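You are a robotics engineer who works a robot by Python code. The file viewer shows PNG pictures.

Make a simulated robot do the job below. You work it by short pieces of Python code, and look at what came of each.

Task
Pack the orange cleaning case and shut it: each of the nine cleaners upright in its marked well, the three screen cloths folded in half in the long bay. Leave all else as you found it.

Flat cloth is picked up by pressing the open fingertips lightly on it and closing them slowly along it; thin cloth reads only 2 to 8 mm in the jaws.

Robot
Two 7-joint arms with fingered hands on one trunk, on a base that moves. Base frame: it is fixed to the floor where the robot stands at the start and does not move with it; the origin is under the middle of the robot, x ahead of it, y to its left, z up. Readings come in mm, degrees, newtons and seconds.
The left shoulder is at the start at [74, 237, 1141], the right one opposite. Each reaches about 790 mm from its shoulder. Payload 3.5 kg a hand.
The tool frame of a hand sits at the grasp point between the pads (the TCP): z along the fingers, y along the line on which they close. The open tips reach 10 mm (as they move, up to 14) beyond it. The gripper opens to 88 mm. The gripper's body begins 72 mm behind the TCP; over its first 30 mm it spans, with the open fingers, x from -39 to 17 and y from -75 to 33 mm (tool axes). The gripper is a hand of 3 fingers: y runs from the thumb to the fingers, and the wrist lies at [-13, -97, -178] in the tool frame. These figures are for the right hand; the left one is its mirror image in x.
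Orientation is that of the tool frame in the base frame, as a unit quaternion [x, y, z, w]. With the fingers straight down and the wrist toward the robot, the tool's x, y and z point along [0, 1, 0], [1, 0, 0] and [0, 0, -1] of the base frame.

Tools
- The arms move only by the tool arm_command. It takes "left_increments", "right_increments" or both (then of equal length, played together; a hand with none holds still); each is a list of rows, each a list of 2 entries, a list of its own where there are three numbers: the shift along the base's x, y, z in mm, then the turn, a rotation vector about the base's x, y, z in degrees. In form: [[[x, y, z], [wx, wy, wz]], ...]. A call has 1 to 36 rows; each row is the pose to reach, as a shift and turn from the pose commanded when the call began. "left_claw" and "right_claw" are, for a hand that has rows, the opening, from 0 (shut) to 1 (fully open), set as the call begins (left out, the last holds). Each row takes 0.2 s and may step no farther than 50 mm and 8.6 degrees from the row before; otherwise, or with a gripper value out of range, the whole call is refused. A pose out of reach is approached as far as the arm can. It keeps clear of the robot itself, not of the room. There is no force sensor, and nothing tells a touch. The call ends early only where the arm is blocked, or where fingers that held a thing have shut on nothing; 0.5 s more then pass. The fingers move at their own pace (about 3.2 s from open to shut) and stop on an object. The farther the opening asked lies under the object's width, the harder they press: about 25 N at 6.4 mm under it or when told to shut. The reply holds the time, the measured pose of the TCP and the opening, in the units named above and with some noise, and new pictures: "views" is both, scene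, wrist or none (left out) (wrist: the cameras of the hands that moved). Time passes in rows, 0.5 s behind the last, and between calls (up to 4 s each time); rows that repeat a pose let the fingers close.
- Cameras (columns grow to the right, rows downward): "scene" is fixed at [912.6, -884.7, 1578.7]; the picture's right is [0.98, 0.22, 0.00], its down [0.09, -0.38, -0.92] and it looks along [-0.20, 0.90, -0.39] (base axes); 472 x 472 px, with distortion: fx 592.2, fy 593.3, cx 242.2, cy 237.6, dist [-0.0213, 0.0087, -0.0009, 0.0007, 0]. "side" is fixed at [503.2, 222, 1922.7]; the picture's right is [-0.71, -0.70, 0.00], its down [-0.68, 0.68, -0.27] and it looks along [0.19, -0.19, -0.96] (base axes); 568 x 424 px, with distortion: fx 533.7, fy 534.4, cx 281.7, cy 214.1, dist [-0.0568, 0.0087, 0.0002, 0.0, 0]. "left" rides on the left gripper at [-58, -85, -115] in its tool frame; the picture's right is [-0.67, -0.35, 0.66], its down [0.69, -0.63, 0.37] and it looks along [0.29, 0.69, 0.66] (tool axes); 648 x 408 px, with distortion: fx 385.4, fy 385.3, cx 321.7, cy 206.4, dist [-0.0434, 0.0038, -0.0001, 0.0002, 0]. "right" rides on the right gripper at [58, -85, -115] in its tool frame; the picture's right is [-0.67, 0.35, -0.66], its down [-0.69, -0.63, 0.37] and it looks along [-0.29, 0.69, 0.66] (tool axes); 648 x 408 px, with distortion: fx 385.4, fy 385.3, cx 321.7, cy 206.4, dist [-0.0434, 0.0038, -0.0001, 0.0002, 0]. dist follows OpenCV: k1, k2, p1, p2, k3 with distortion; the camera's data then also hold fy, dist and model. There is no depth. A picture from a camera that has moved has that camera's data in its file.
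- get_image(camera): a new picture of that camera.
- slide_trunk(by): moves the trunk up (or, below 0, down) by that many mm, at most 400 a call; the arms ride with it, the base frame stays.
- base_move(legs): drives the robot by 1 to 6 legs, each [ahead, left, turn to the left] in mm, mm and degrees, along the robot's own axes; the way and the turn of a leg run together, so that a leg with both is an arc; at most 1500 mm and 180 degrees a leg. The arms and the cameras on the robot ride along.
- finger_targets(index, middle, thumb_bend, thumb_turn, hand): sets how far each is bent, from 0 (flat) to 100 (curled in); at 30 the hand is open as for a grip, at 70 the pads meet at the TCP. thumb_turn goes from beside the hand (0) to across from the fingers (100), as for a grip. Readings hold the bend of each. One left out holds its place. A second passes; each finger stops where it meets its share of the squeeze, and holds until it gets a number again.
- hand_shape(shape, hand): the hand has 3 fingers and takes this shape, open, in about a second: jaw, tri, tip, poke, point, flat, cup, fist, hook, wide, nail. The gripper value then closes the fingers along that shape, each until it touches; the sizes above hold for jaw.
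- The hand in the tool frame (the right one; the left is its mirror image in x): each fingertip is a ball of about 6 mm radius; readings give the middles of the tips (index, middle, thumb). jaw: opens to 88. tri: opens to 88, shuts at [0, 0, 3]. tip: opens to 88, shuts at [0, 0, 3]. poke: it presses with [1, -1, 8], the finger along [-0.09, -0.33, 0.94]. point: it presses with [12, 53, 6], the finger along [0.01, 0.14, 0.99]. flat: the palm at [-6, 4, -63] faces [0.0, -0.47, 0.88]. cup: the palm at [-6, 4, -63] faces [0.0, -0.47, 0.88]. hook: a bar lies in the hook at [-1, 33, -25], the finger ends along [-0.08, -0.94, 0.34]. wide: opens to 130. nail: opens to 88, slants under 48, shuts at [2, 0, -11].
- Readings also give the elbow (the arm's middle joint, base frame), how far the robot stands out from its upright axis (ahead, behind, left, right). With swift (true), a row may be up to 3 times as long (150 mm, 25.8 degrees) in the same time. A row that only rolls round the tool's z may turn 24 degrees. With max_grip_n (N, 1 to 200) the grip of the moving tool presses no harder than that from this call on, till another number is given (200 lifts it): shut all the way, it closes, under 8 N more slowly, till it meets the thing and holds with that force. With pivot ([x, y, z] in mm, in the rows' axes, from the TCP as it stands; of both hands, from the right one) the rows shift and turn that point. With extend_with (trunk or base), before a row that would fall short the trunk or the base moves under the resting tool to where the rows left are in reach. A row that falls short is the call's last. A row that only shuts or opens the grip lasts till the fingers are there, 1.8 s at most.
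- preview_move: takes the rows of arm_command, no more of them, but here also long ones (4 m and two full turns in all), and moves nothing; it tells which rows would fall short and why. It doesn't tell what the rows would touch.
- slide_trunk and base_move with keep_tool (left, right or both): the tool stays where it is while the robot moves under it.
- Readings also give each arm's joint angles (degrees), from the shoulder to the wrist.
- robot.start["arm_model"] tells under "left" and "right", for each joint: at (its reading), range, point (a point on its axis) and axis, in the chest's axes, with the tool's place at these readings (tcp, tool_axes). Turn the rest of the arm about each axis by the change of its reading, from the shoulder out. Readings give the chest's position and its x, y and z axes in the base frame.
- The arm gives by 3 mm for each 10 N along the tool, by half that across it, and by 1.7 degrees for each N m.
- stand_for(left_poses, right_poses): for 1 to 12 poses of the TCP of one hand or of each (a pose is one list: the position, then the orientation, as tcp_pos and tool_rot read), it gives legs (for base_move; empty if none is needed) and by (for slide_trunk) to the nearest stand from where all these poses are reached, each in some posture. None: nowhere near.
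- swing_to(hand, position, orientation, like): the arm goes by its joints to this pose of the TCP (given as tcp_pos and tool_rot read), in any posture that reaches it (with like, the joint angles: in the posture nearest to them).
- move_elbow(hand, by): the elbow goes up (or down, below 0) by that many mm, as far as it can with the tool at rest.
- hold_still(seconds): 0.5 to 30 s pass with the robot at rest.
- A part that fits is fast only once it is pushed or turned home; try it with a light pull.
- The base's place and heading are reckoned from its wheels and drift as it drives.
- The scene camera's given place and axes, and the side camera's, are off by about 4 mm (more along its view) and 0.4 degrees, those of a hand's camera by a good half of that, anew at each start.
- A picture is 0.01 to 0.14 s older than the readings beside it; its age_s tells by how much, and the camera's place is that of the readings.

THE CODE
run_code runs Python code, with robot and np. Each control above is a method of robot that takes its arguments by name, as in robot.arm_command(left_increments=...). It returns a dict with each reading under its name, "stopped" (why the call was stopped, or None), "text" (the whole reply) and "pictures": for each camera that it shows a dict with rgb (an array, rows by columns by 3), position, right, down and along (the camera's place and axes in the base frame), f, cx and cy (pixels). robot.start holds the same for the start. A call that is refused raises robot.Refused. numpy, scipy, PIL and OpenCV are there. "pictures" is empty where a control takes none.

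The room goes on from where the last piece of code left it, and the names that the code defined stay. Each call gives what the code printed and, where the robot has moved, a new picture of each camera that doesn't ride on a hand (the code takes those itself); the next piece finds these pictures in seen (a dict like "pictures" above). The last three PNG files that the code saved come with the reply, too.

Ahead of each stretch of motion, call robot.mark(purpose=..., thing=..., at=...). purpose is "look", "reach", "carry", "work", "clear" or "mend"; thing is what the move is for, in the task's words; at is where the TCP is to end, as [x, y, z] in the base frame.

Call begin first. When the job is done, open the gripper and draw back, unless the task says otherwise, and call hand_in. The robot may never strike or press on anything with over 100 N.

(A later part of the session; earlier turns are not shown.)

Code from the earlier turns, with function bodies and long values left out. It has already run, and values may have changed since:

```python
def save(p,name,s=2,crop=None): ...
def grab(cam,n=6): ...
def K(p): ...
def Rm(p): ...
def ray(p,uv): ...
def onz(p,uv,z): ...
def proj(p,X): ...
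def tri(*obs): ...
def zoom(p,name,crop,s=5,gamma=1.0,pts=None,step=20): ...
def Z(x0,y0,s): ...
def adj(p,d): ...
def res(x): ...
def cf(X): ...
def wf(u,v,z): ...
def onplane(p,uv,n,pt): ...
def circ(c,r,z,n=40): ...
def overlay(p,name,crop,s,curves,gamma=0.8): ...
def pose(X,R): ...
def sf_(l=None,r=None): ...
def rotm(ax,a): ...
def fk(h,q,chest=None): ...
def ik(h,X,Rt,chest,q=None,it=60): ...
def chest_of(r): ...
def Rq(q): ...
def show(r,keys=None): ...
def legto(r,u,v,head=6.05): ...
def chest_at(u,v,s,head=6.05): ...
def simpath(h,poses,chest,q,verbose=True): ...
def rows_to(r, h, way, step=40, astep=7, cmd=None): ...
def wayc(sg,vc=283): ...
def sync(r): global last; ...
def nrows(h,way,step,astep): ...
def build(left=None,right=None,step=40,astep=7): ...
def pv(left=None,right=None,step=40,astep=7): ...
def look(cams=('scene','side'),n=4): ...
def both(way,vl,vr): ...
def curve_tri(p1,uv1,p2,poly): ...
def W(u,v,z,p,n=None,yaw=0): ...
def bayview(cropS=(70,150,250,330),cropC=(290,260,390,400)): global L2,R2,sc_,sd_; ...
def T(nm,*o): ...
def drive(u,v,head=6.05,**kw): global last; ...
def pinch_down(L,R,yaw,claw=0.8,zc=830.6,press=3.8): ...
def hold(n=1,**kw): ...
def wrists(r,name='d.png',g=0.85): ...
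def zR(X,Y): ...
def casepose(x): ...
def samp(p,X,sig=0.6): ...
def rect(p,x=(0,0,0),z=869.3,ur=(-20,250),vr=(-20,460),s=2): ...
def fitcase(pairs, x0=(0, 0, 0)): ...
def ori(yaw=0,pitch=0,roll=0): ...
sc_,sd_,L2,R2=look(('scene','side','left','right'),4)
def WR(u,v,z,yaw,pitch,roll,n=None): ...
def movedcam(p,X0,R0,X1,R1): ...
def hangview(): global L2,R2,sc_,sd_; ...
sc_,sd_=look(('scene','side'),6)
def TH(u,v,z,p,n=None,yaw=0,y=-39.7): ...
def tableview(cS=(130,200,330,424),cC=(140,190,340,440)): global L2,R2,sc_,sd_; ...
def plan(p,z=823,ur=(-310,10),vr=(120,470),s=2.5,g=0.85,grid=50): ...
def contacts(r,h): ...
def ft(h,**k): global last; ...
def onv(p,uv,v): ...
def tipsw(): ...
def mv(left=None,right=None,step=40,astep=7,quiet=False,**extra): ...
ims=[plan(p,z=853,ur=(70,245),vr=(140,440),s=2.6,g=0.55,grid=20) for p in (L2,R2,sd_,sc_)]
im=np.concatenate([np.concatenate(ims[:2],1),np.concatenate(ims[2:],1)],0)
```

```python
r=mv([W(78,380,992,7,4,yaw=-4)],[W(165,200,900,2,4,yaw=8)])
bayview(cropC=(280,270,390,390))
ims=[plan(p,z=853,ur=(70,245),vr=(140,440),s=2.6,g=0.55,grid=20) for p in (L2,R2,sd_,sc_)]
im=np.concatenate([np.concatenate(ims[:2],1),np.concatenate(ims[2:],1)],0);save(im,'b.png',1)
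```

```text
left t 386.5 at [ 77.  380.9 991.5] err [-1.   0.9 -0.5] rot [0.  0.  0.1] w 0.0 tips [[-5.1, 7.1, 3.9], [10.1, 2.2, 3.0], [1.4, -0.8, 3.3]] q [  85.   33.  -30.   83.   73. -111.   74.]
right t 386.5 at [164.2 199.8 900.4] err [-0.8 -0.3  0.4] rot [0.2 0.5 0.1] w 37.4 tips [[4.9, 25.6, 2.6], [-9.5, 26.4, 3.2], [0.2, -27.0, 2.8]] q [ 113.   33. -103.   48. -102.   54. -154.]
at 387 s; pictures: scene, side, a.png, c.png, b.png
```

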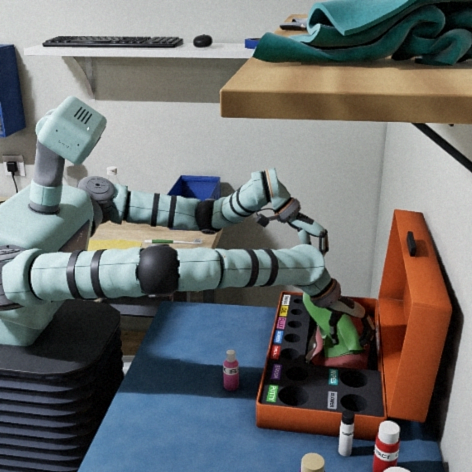

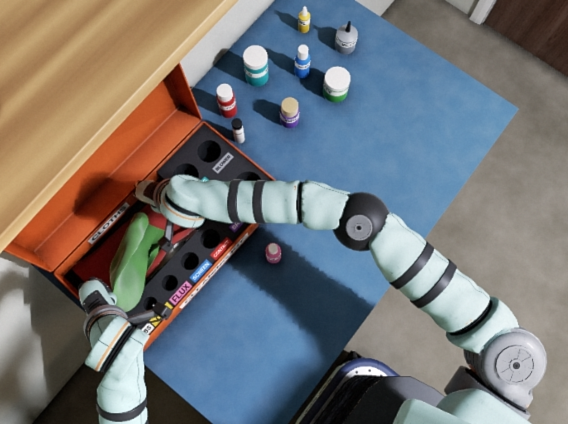

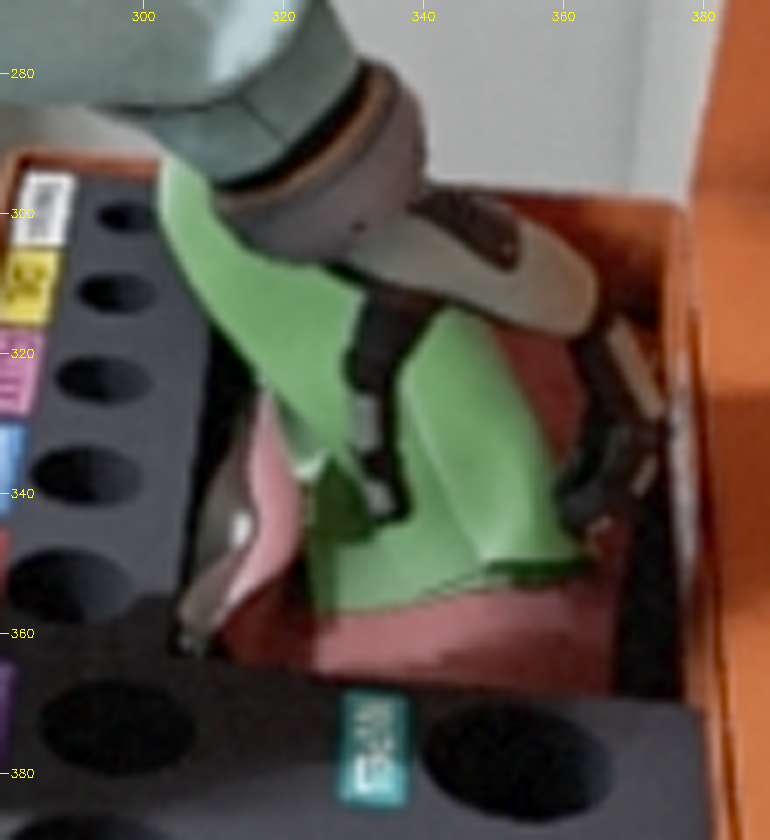

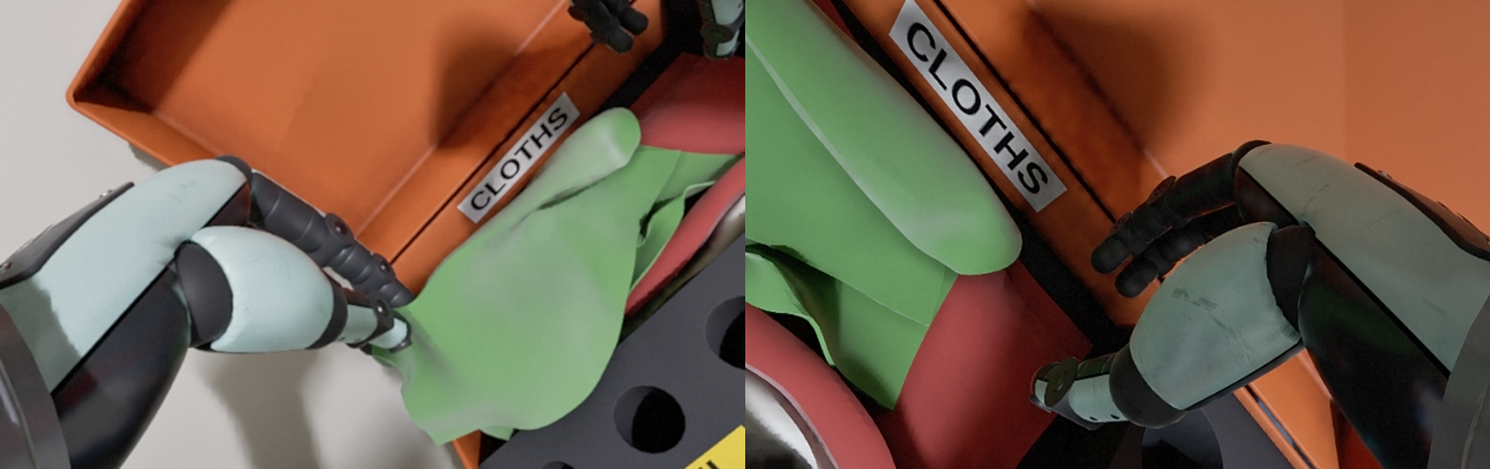

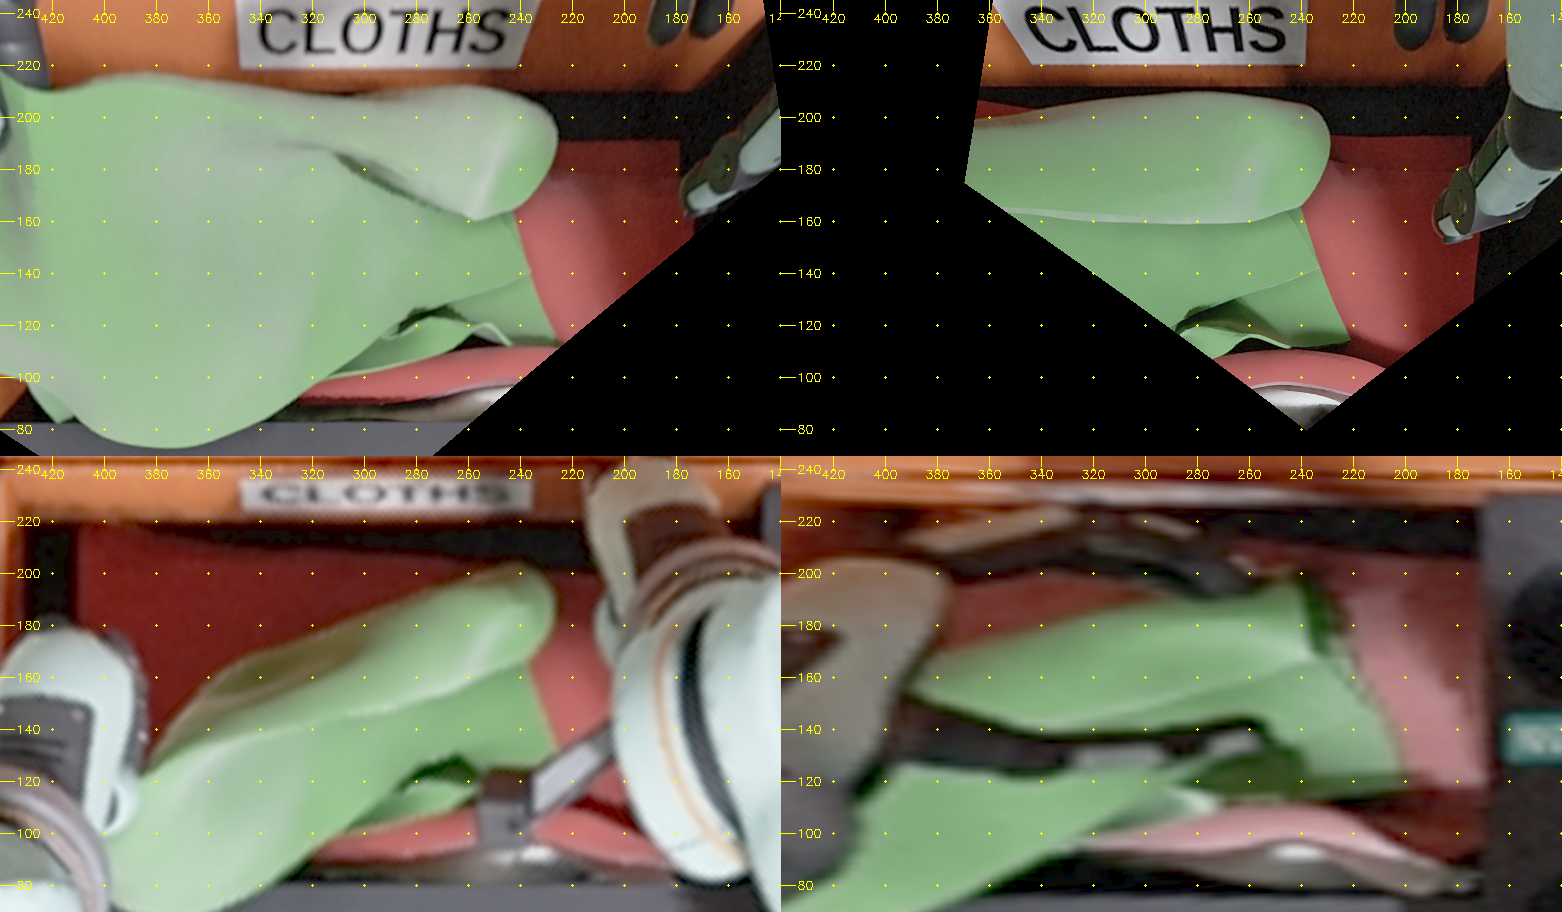

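```python
r=mv(None,[W(179,240,905,4,2,yaw=15),W(180,256,888,5,1,yaw=18),W(180.5,256,862,5,2,yaw=18)],right_claw=0.37)
tipsw()
bayview(cropC=(280,270,390,390))
zoom(L2,'b.png',(430,0,648,220),4,0.6)
```

```text
right t 388.2 at [180.2 256.6 862.6] err [-0.3  0.6  0.6] rot [-0.1  0.2 -0.2] w 32.8 tips [[4.7, 21.8, 2.7], [-8.7, 22.6, 3.5], [-0.3, -23.5, 3.5]] q [ 106.   19.  -96.   28.  -96.   47. -171.]
left [[84.3, 375.7, 988.5], [80.4, 391.2, 988.8], [76.8, 382.7, 988.1]]
right [[199.7, 267.8, 861.7], [204.6, 255.3, 861.0], [158.3, 249.3, 857.2]]
at 388 s; pictures: scene, side, a.png, c.png, b.png
```

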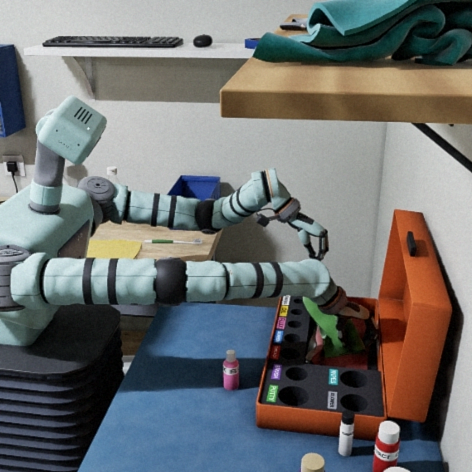

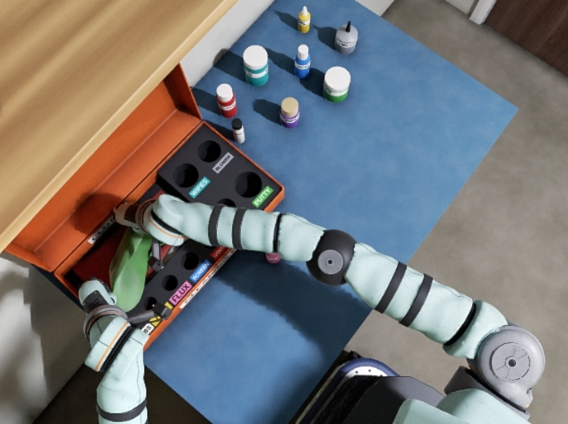

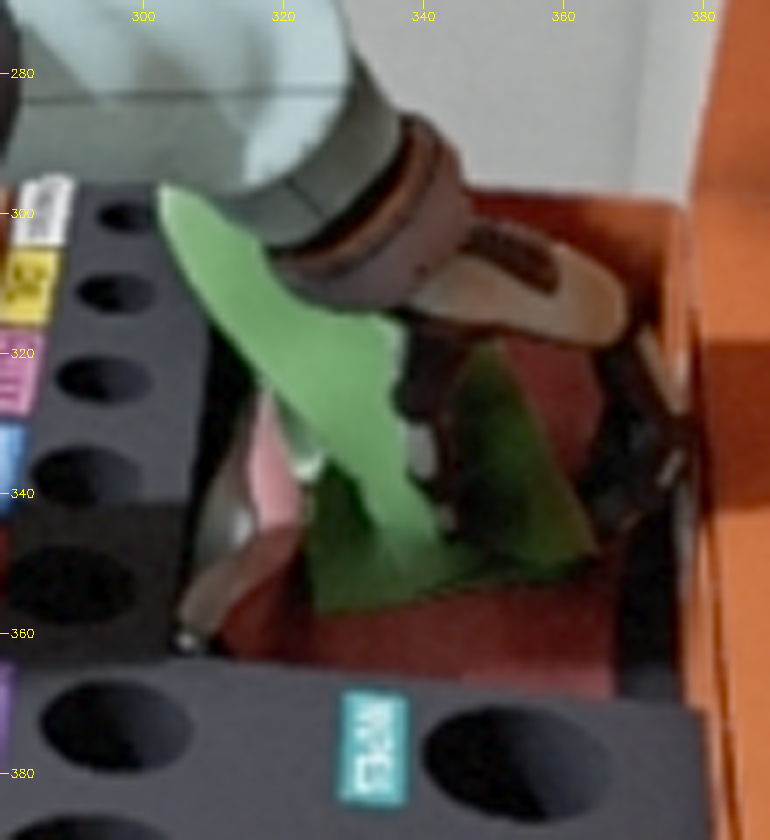

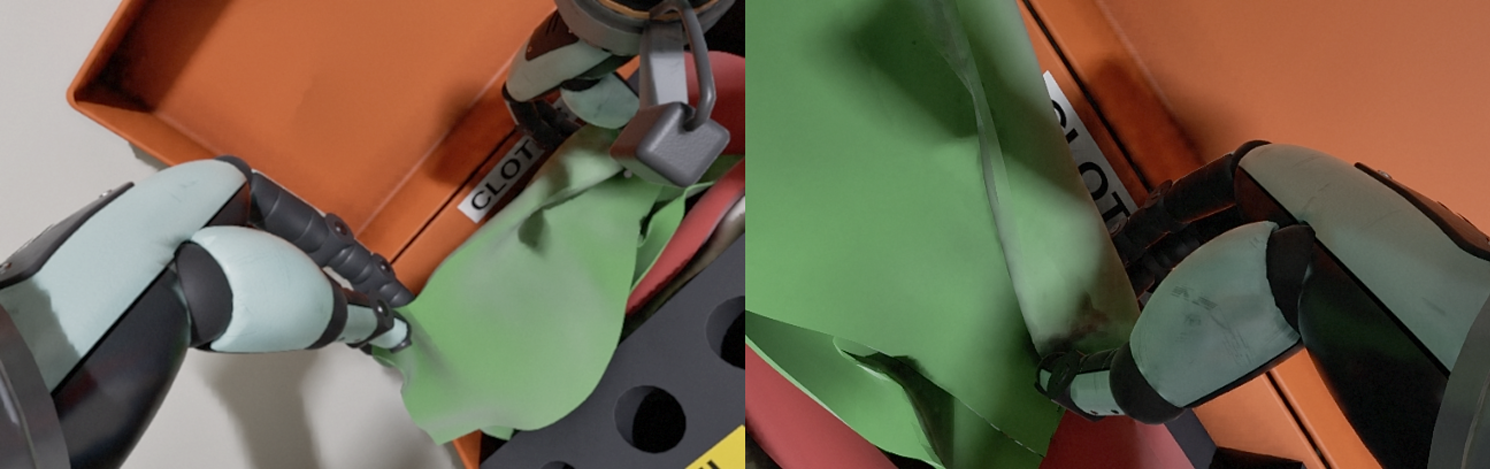

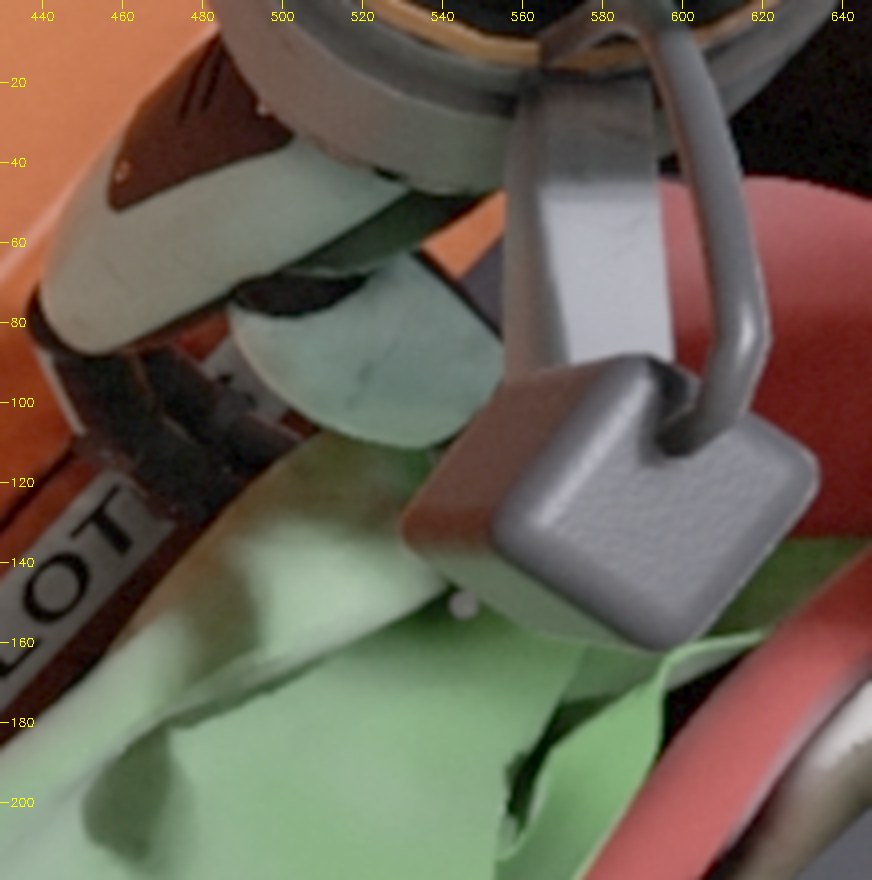

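```python
r=mv(None,[W(178,256,860,5,8,yaw=18)],right_claw=0)
r=mv([W(82,381,988,7,2,yaw=-4),W(95,384,975,7,2,yaw=-4)],[W(172,252,876,5,2,yaw=16),W(158,232,905,6,2,yaw=11)])
bayview(cropC=(280,260,390,390))
```

```text
right t 392.7 at [177.  256.3 860.1] err [-1.   0.3  0.1] rot [-0.1  0.  -0.2] w 0.0 tips [[5.2, 3.9, 4.0], [-9.0, 1.0, 5.7], [0.5, -9.1, 4.0]] q [ 107.   21.  -97.   32.  -97.   47. -168.]
left t 394.0 at [ 94.  385.5 975.1] err [-1.1  1.5  0.1] rot [ 0.1 -0.2  0.1] w 0.0 tips [[-5.1, 7.1, 3.9], [10.1, 2.2, 3.0], [1.4, -0.8, 3.3]] q [  84.   32.  -31.   79.   69. -105.   69.]
right t 394.0 at [155.3 231.3 905.7] err [-2.7 -0.8  0.7] rot [0.1 0.1 0.2] w 0.0 tips [[5.2, 3.9, 4.0], [-9.0, 1.0, 5.7], [-0.1, -8.6, 3.6]] q [ 117.   32. -109.   55. -102.   46. -143.]
at 394 s; pictures: scene, side, b.png, a.png, c.png
```

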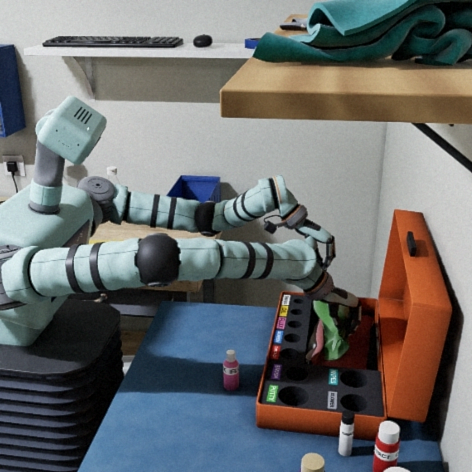

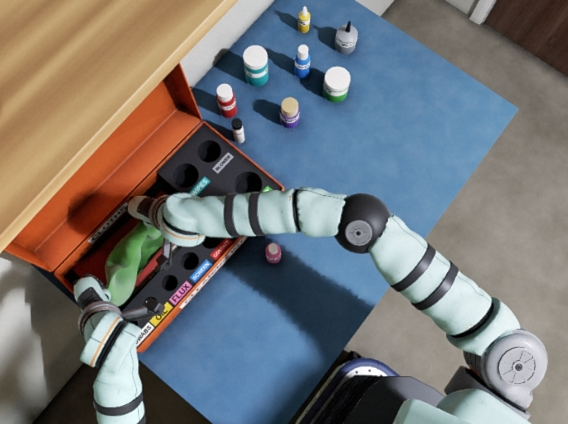

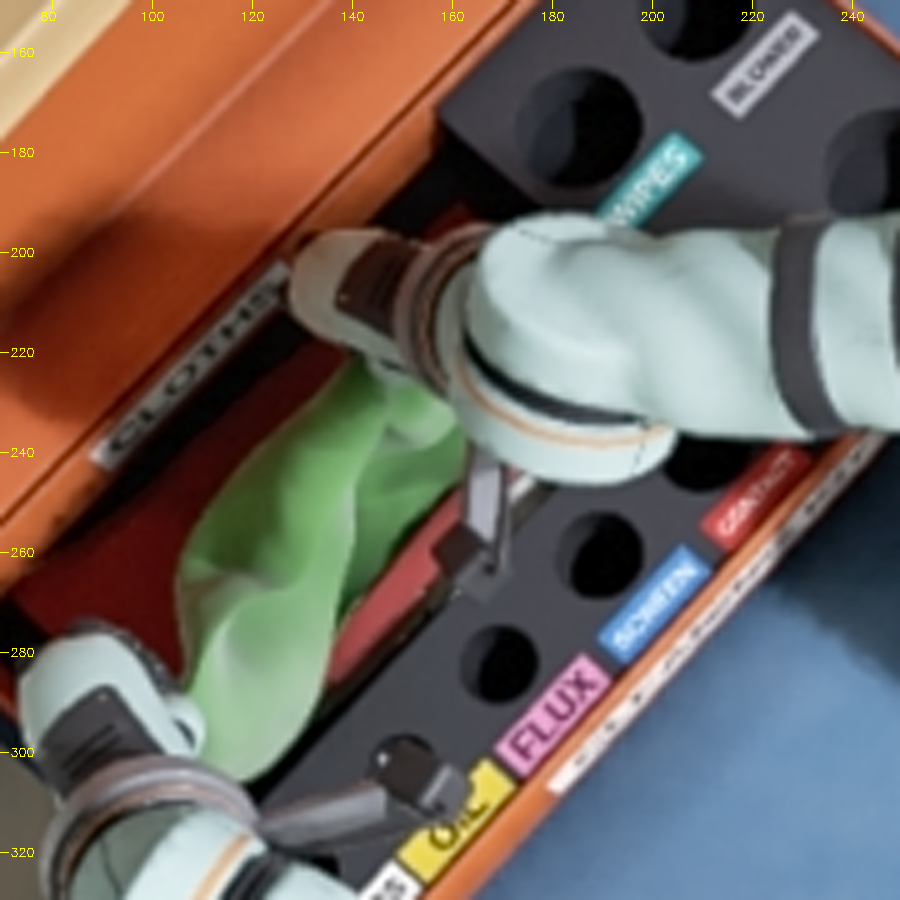

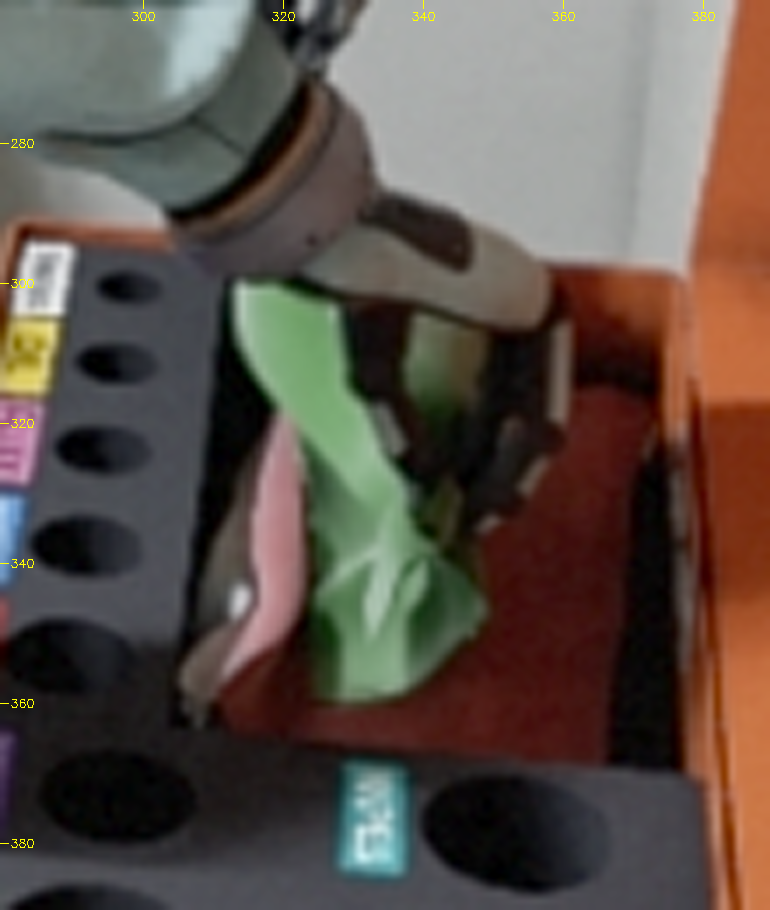

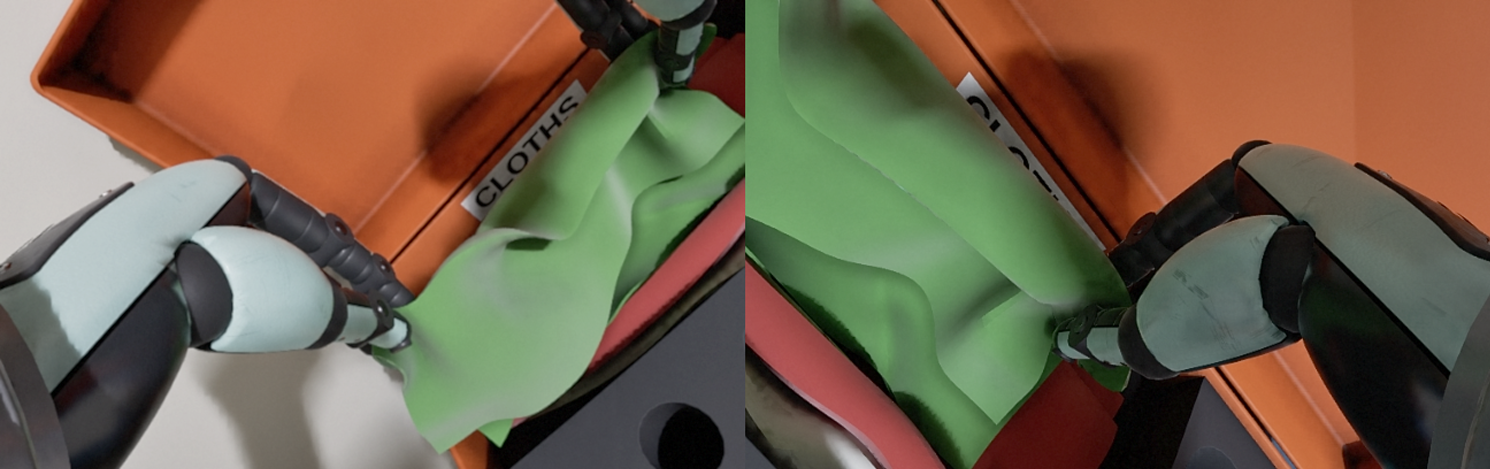

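```python
r=mv([W(105,390,975,7,2,yaw=-3),W(112,396,975,7,2,yaw=-2)],[W(138,210,940,7,2,yaw=6),W(112,196,975,7,2,yaw=2)])
bayview(cropC=(280,250,390,390))
```

```text
left t 396.4 at [111.  396.6 974.9] err [-1.1  0.5 -0.1] rot [-0.1  0.  -0.1] w 0.0 tips [[-5.1, 7.1, 3.9], [10.1, 2.2, 3.0], [1.4, -0.8, 3.3]] q [  86.   32.  -30.   74.   67. -102.   66.]
right t 396.4 at [111.7 196.1 975.6] err [-0.3  0.1  0.6] rot [0.1 0.3 0.1] w 0.0 tips [[5.2, 3.9, 4.0], [-9.0, 1.0, 5.7], [-0.1, -8.6, 3.6]] q [ 130.   44. -114.   76. -110.   55. -126.]
at 397 s; pictures: scene, side, b.png, a.png, c.png
```

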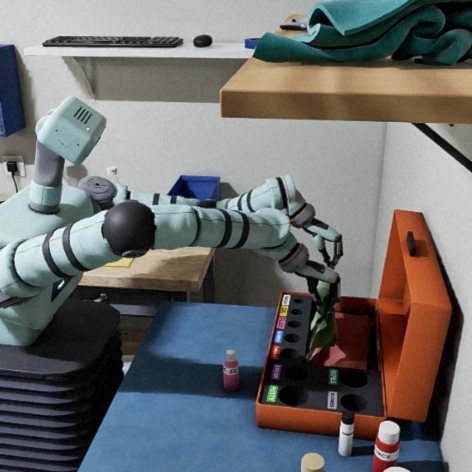

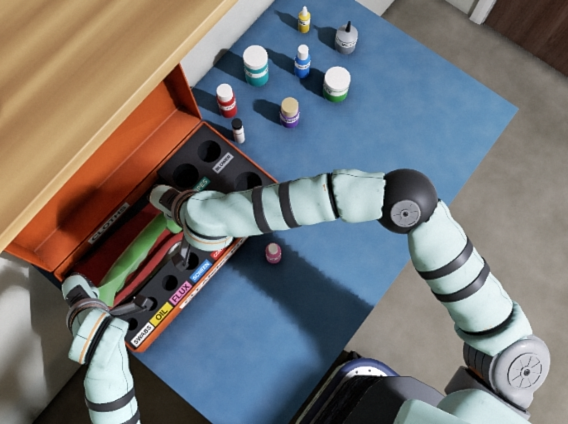

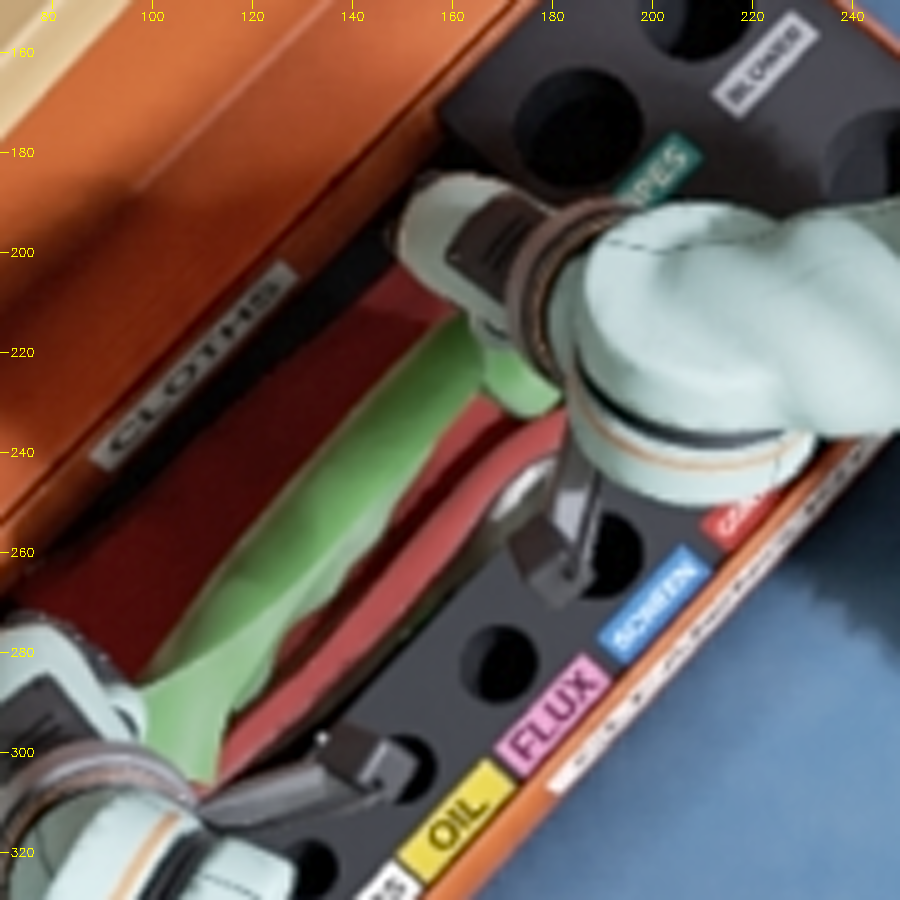

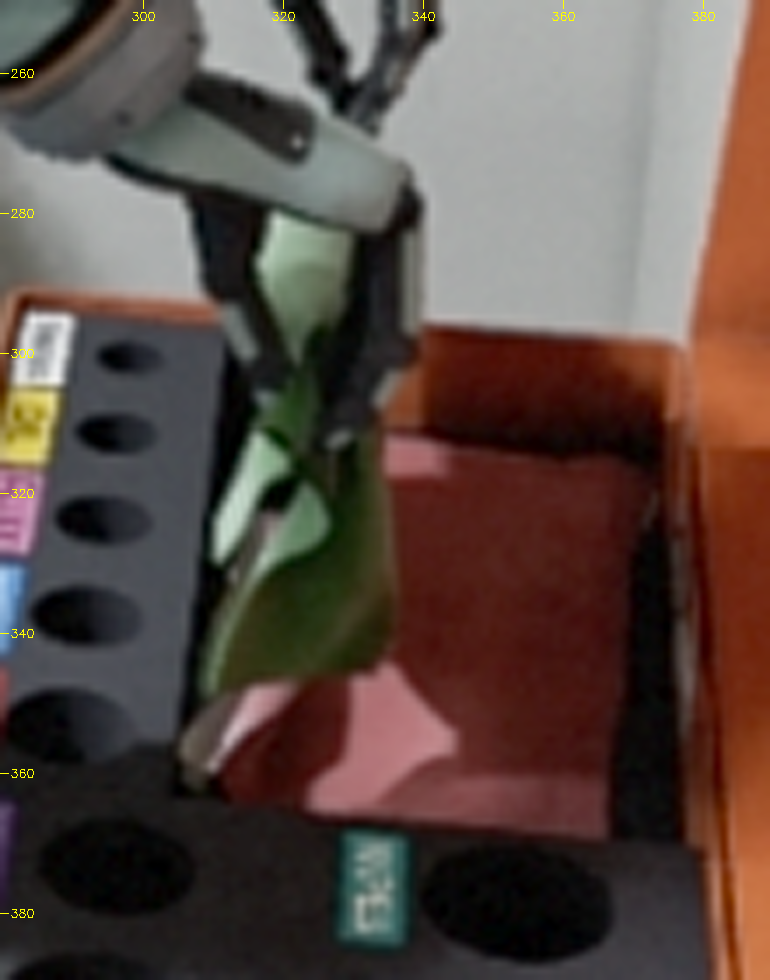

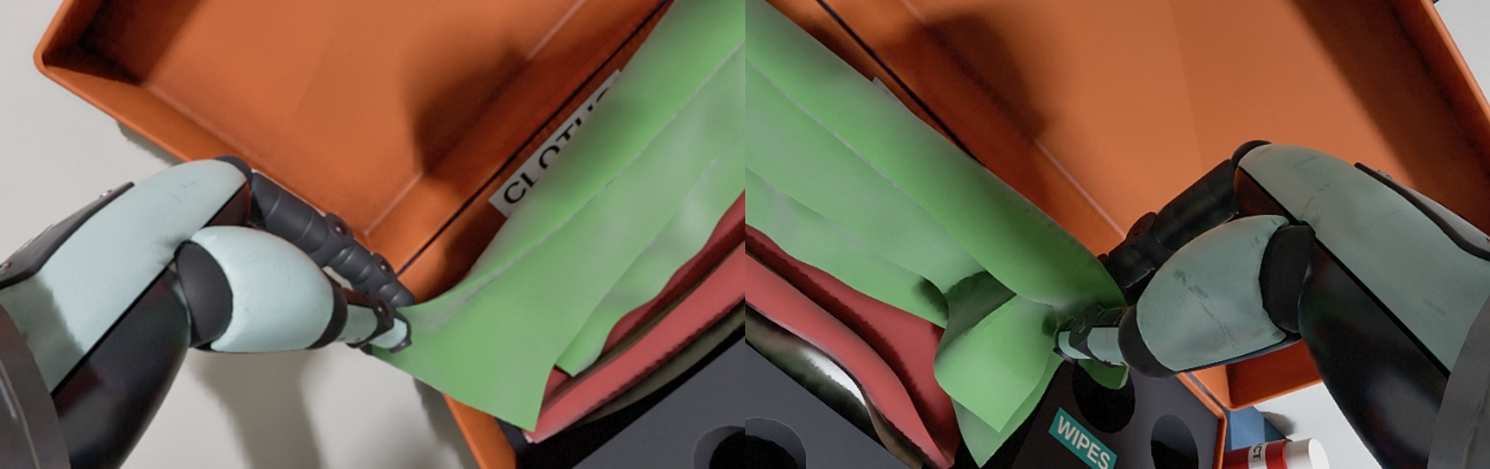

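```python
T('R flap',(sc_,(310.5,330)),(R2,(220,376)))
T('R rear',(sc_,(308.7,348.5)),(R2,(202,407)))
T('L flap',(sd_,(110.5,305.5)),(L2,(465,375)))
T('L rear',(sd_,(117,291)),(L2,(497,327)))
zoom(L2,'a.png',(320,130,648,408),3.4,0.65);zoom(R2,'b.png',(0,130,350,408),3.4,0.6);zoom(sd_,'c.png',(85,200,195,315),8,0.7,step=10)
```

```text
R flap [ 84.8 186.6 924.6] [0.3, 0.3]
R rear [ 83.9 172.4 888.9] [0.1, 0.1]
L flap [ 97.  406.2 871. ] [1.6, 1.6]
L rear [117.  380.9 844.9] [1.2, 1.2]
at 397 s; pictures: a.png, b.png, c.png
```

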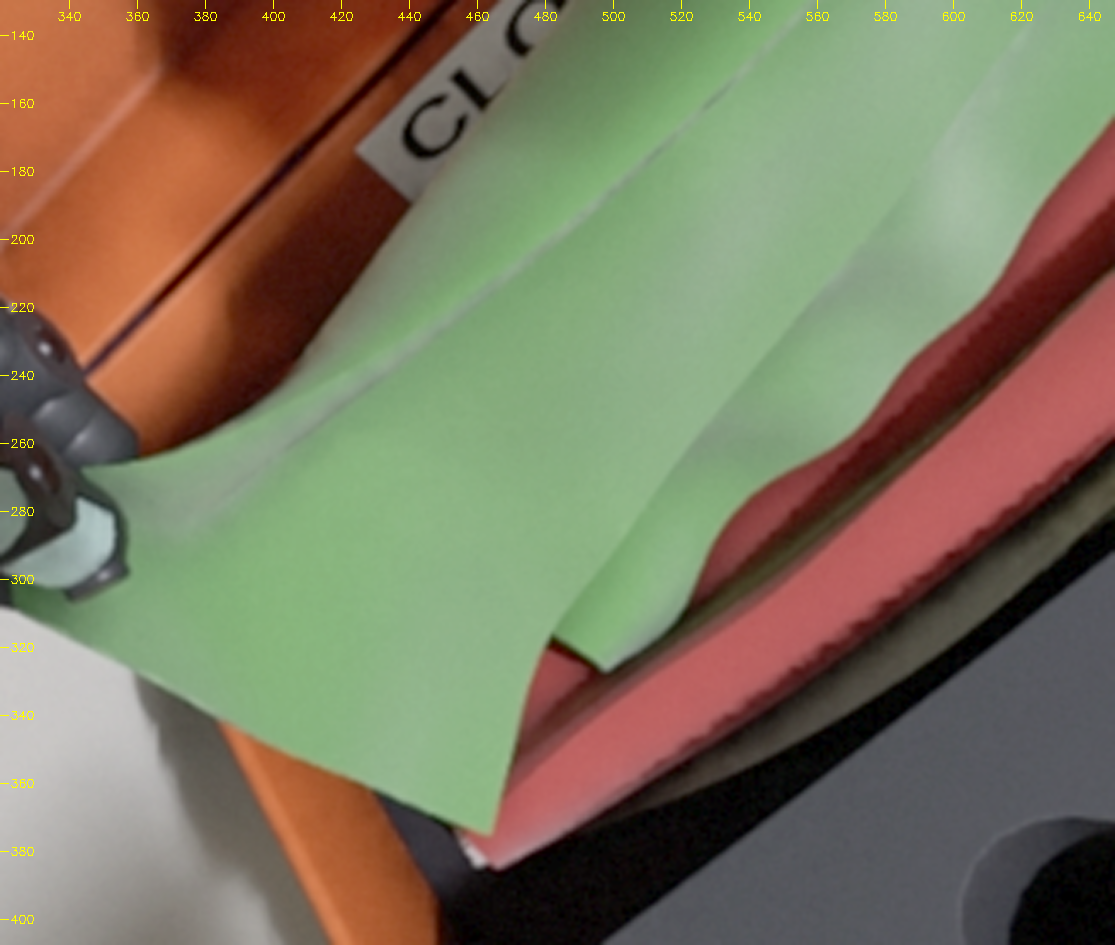

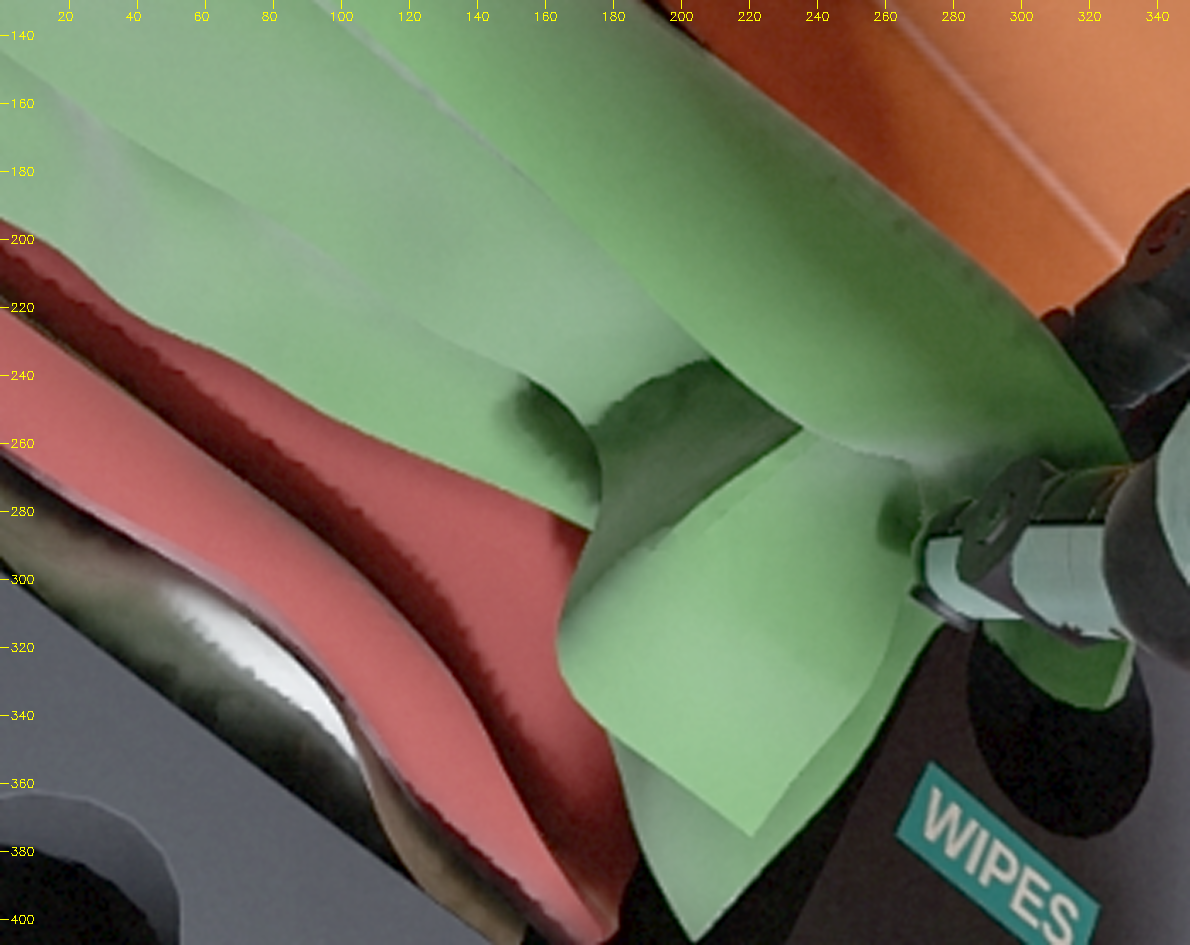

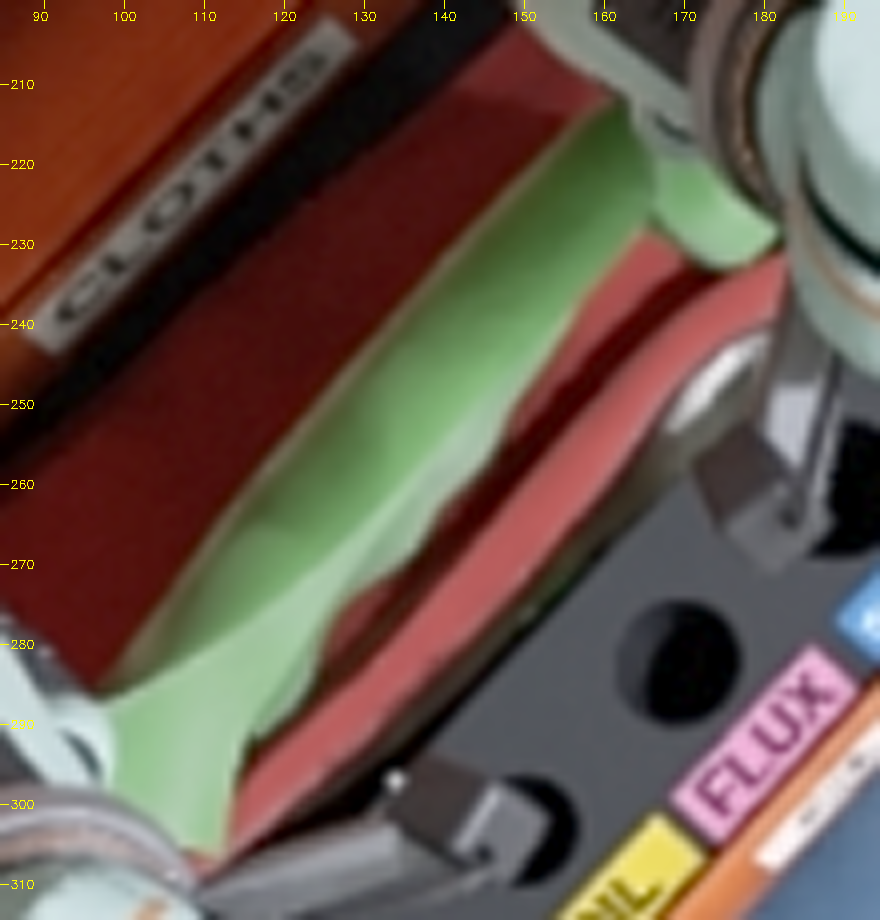

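```python
r=mv([W(110,398,972,7,2,yaw=-2),W(112,399,966,8,2,yaw=-2)],[W(121,199,955,7,2,yaw=2),W(128,202,930,8,2,yaw=2)])
bayview(cropC=(280,250,390,390))
ims=[plan(p,z=850,ur=(70,245),vr=(140,440),s=2.6,g=0.55,grid=20) for p in (L2,R2,sd_,sc_)]
im=np.concatenate([np.concatenate(ims[:2],1),np.concatenate(ims[2:],1)],0);save(im,'b.png',1)
```

```text
left t 398.0 at [110.9 400.5 965.5] err [-1.2  1.4 -0.5] rot [ 0.2 -0.1 -0.1] w 0.0 tips [[-5.1, 7.1, 3.9], [10.1, 2.2, 3.0], [1.4, -0.8, 3.3]] q [  84.   32.  -31.   76.   65. -100.   66.]
right t 398.0 at [127.5 202.8 930.3] err [-0.6  0.8  0.3] rot [0.4 0.2 0.1] w 0.0 tips [[5.2, 3.9, 4.0], [-9.0, 1.0, 5.7], [-0.1, -8.6, 3.6]] q [ 124.   40. -115.   72. -114.   51. -121.]
at 398 s; pictures: scene, side, a.png, c.png, b.png
```

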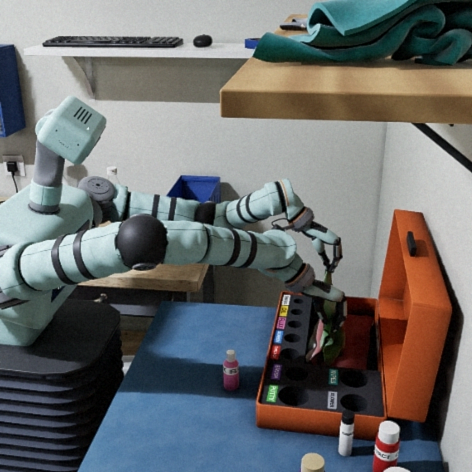

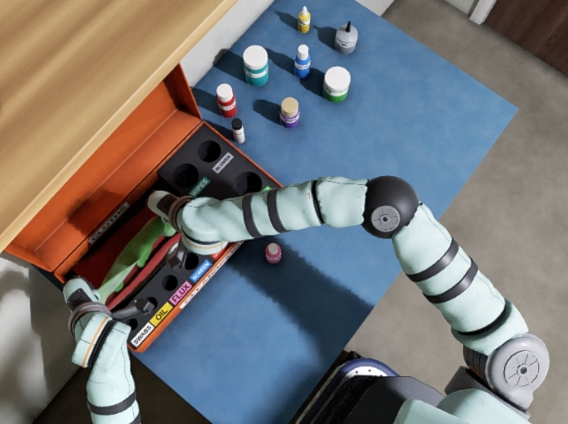

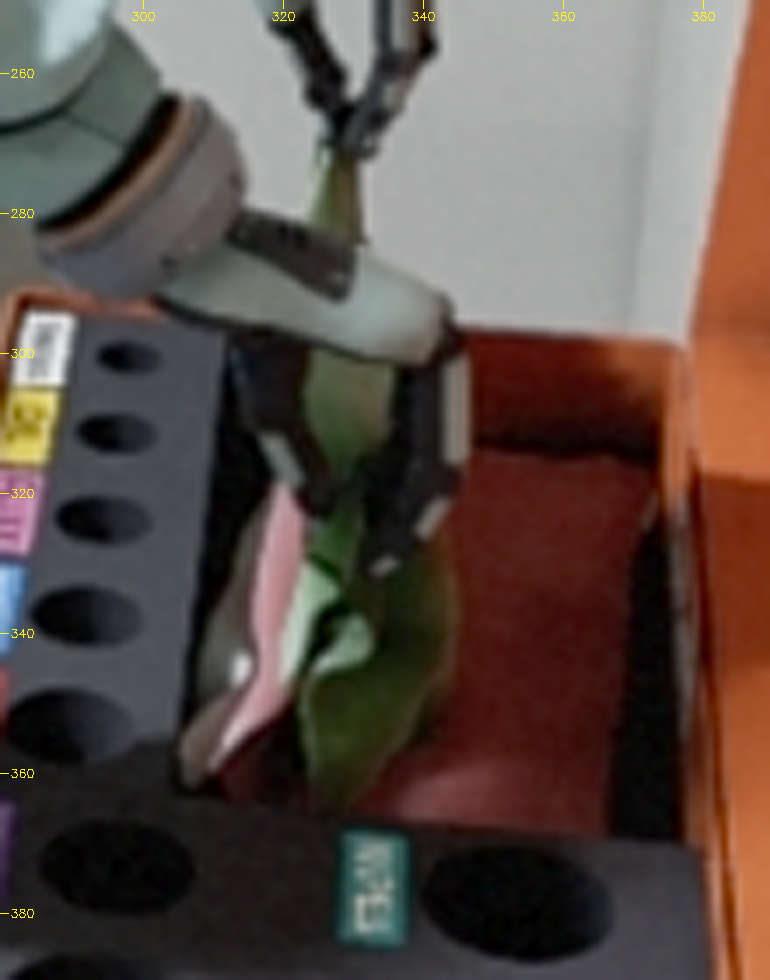

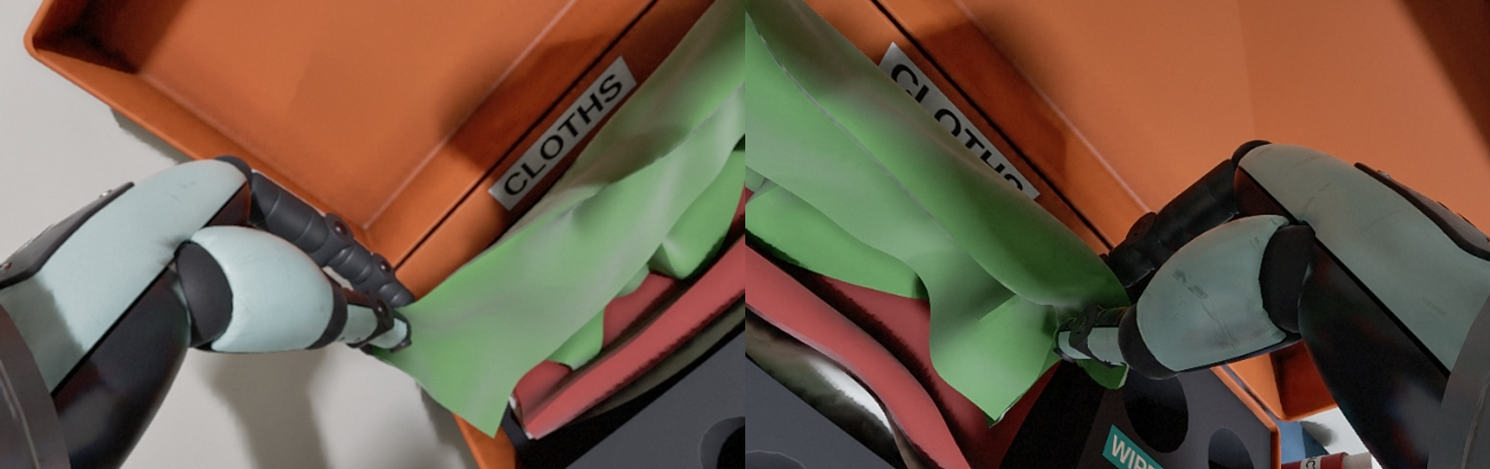

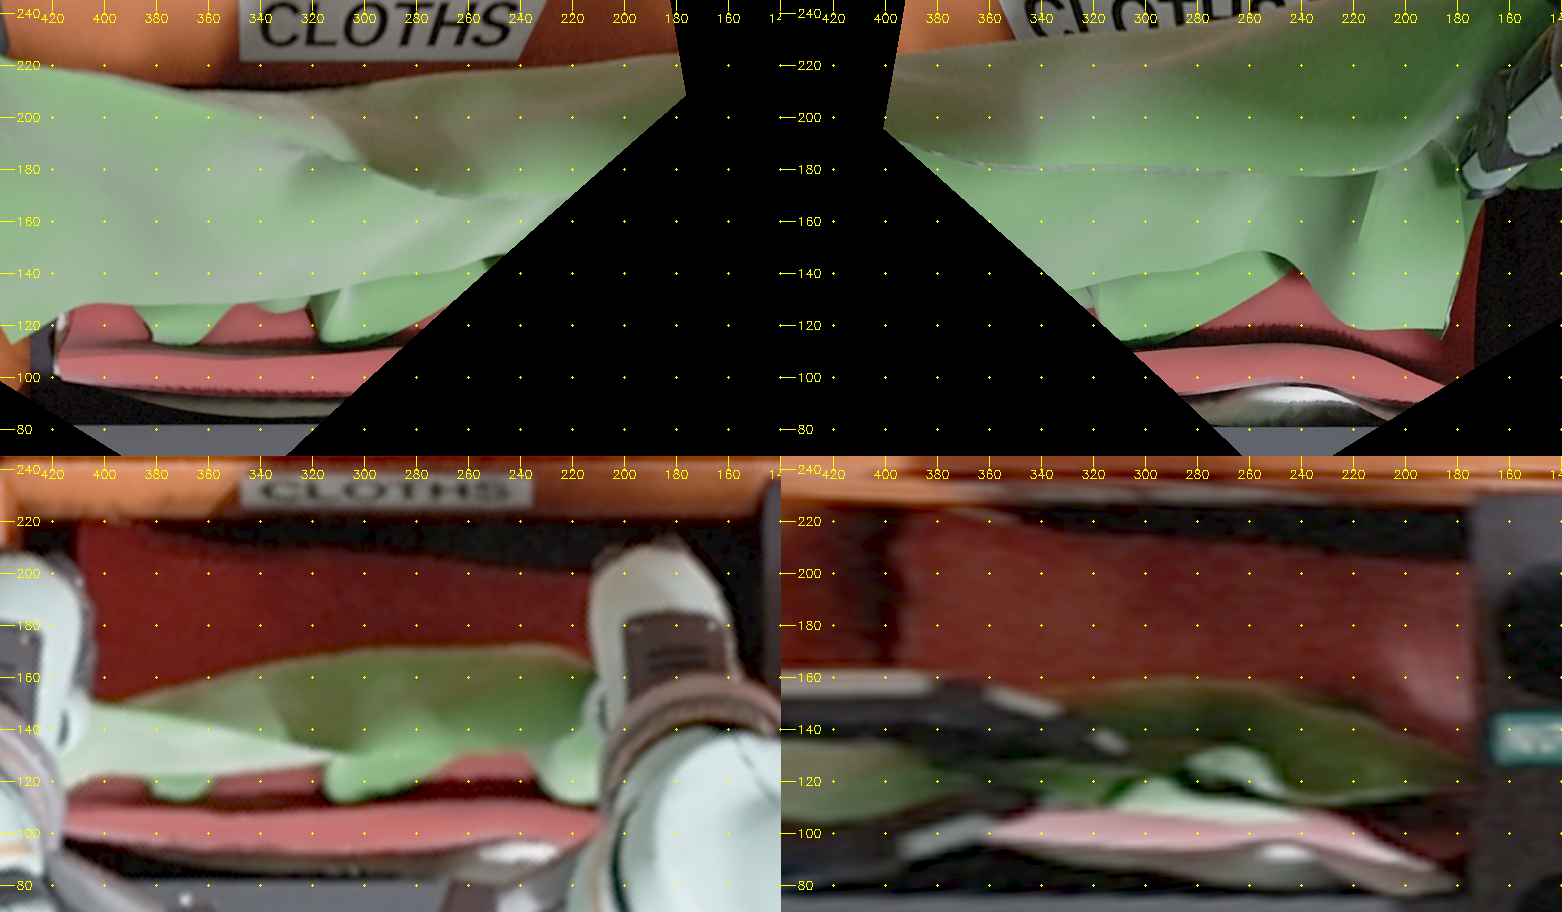

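```python
r=mv([W(108,401,984,8,3,yaw=-2)],[W(120,200,946,8,3,yaw=2)])
bayview(cropC=(280,250,390,390))
ims=[plan(p,z=850,ur=(70,245),vr=(140,440),s=2.6,g=0.55,grid=20) for p in (L2,R2,sd_,sc_)]
im=np.concatenate([np.concatenate(ims[:2],1),np.concatenate(ims[2:],1)],0);save(im,'b.png',1)
```

```text
left t 399.2 at [107.2 401.6 983.4] err [-0.9  0.6 -0.6] rot [ 0.1 -0.1 -0.1] w 0.0 tips [[-5.1, 7.1, 3.9], [10.1, 2.2, 3.0], [1.4, -0.8, 3.3]] q [  85.   33.  -30.   76.   68. -103.   67.]
right t 399.2 at [119.5 200.3 946.2] err [-0.5  0.2  0.2] rot [0.4 0.2 0.1] w 0.0 tips [[5.2, 3.9, 4.0], [-9.0, 1.0, 5.7], [-0.1, -8.6, 3.6]] q [ 127.   42. -115.   75. -114.   52. -121.]
at 399 s; pictures: scene, side, a.png, c.png, b.png
```

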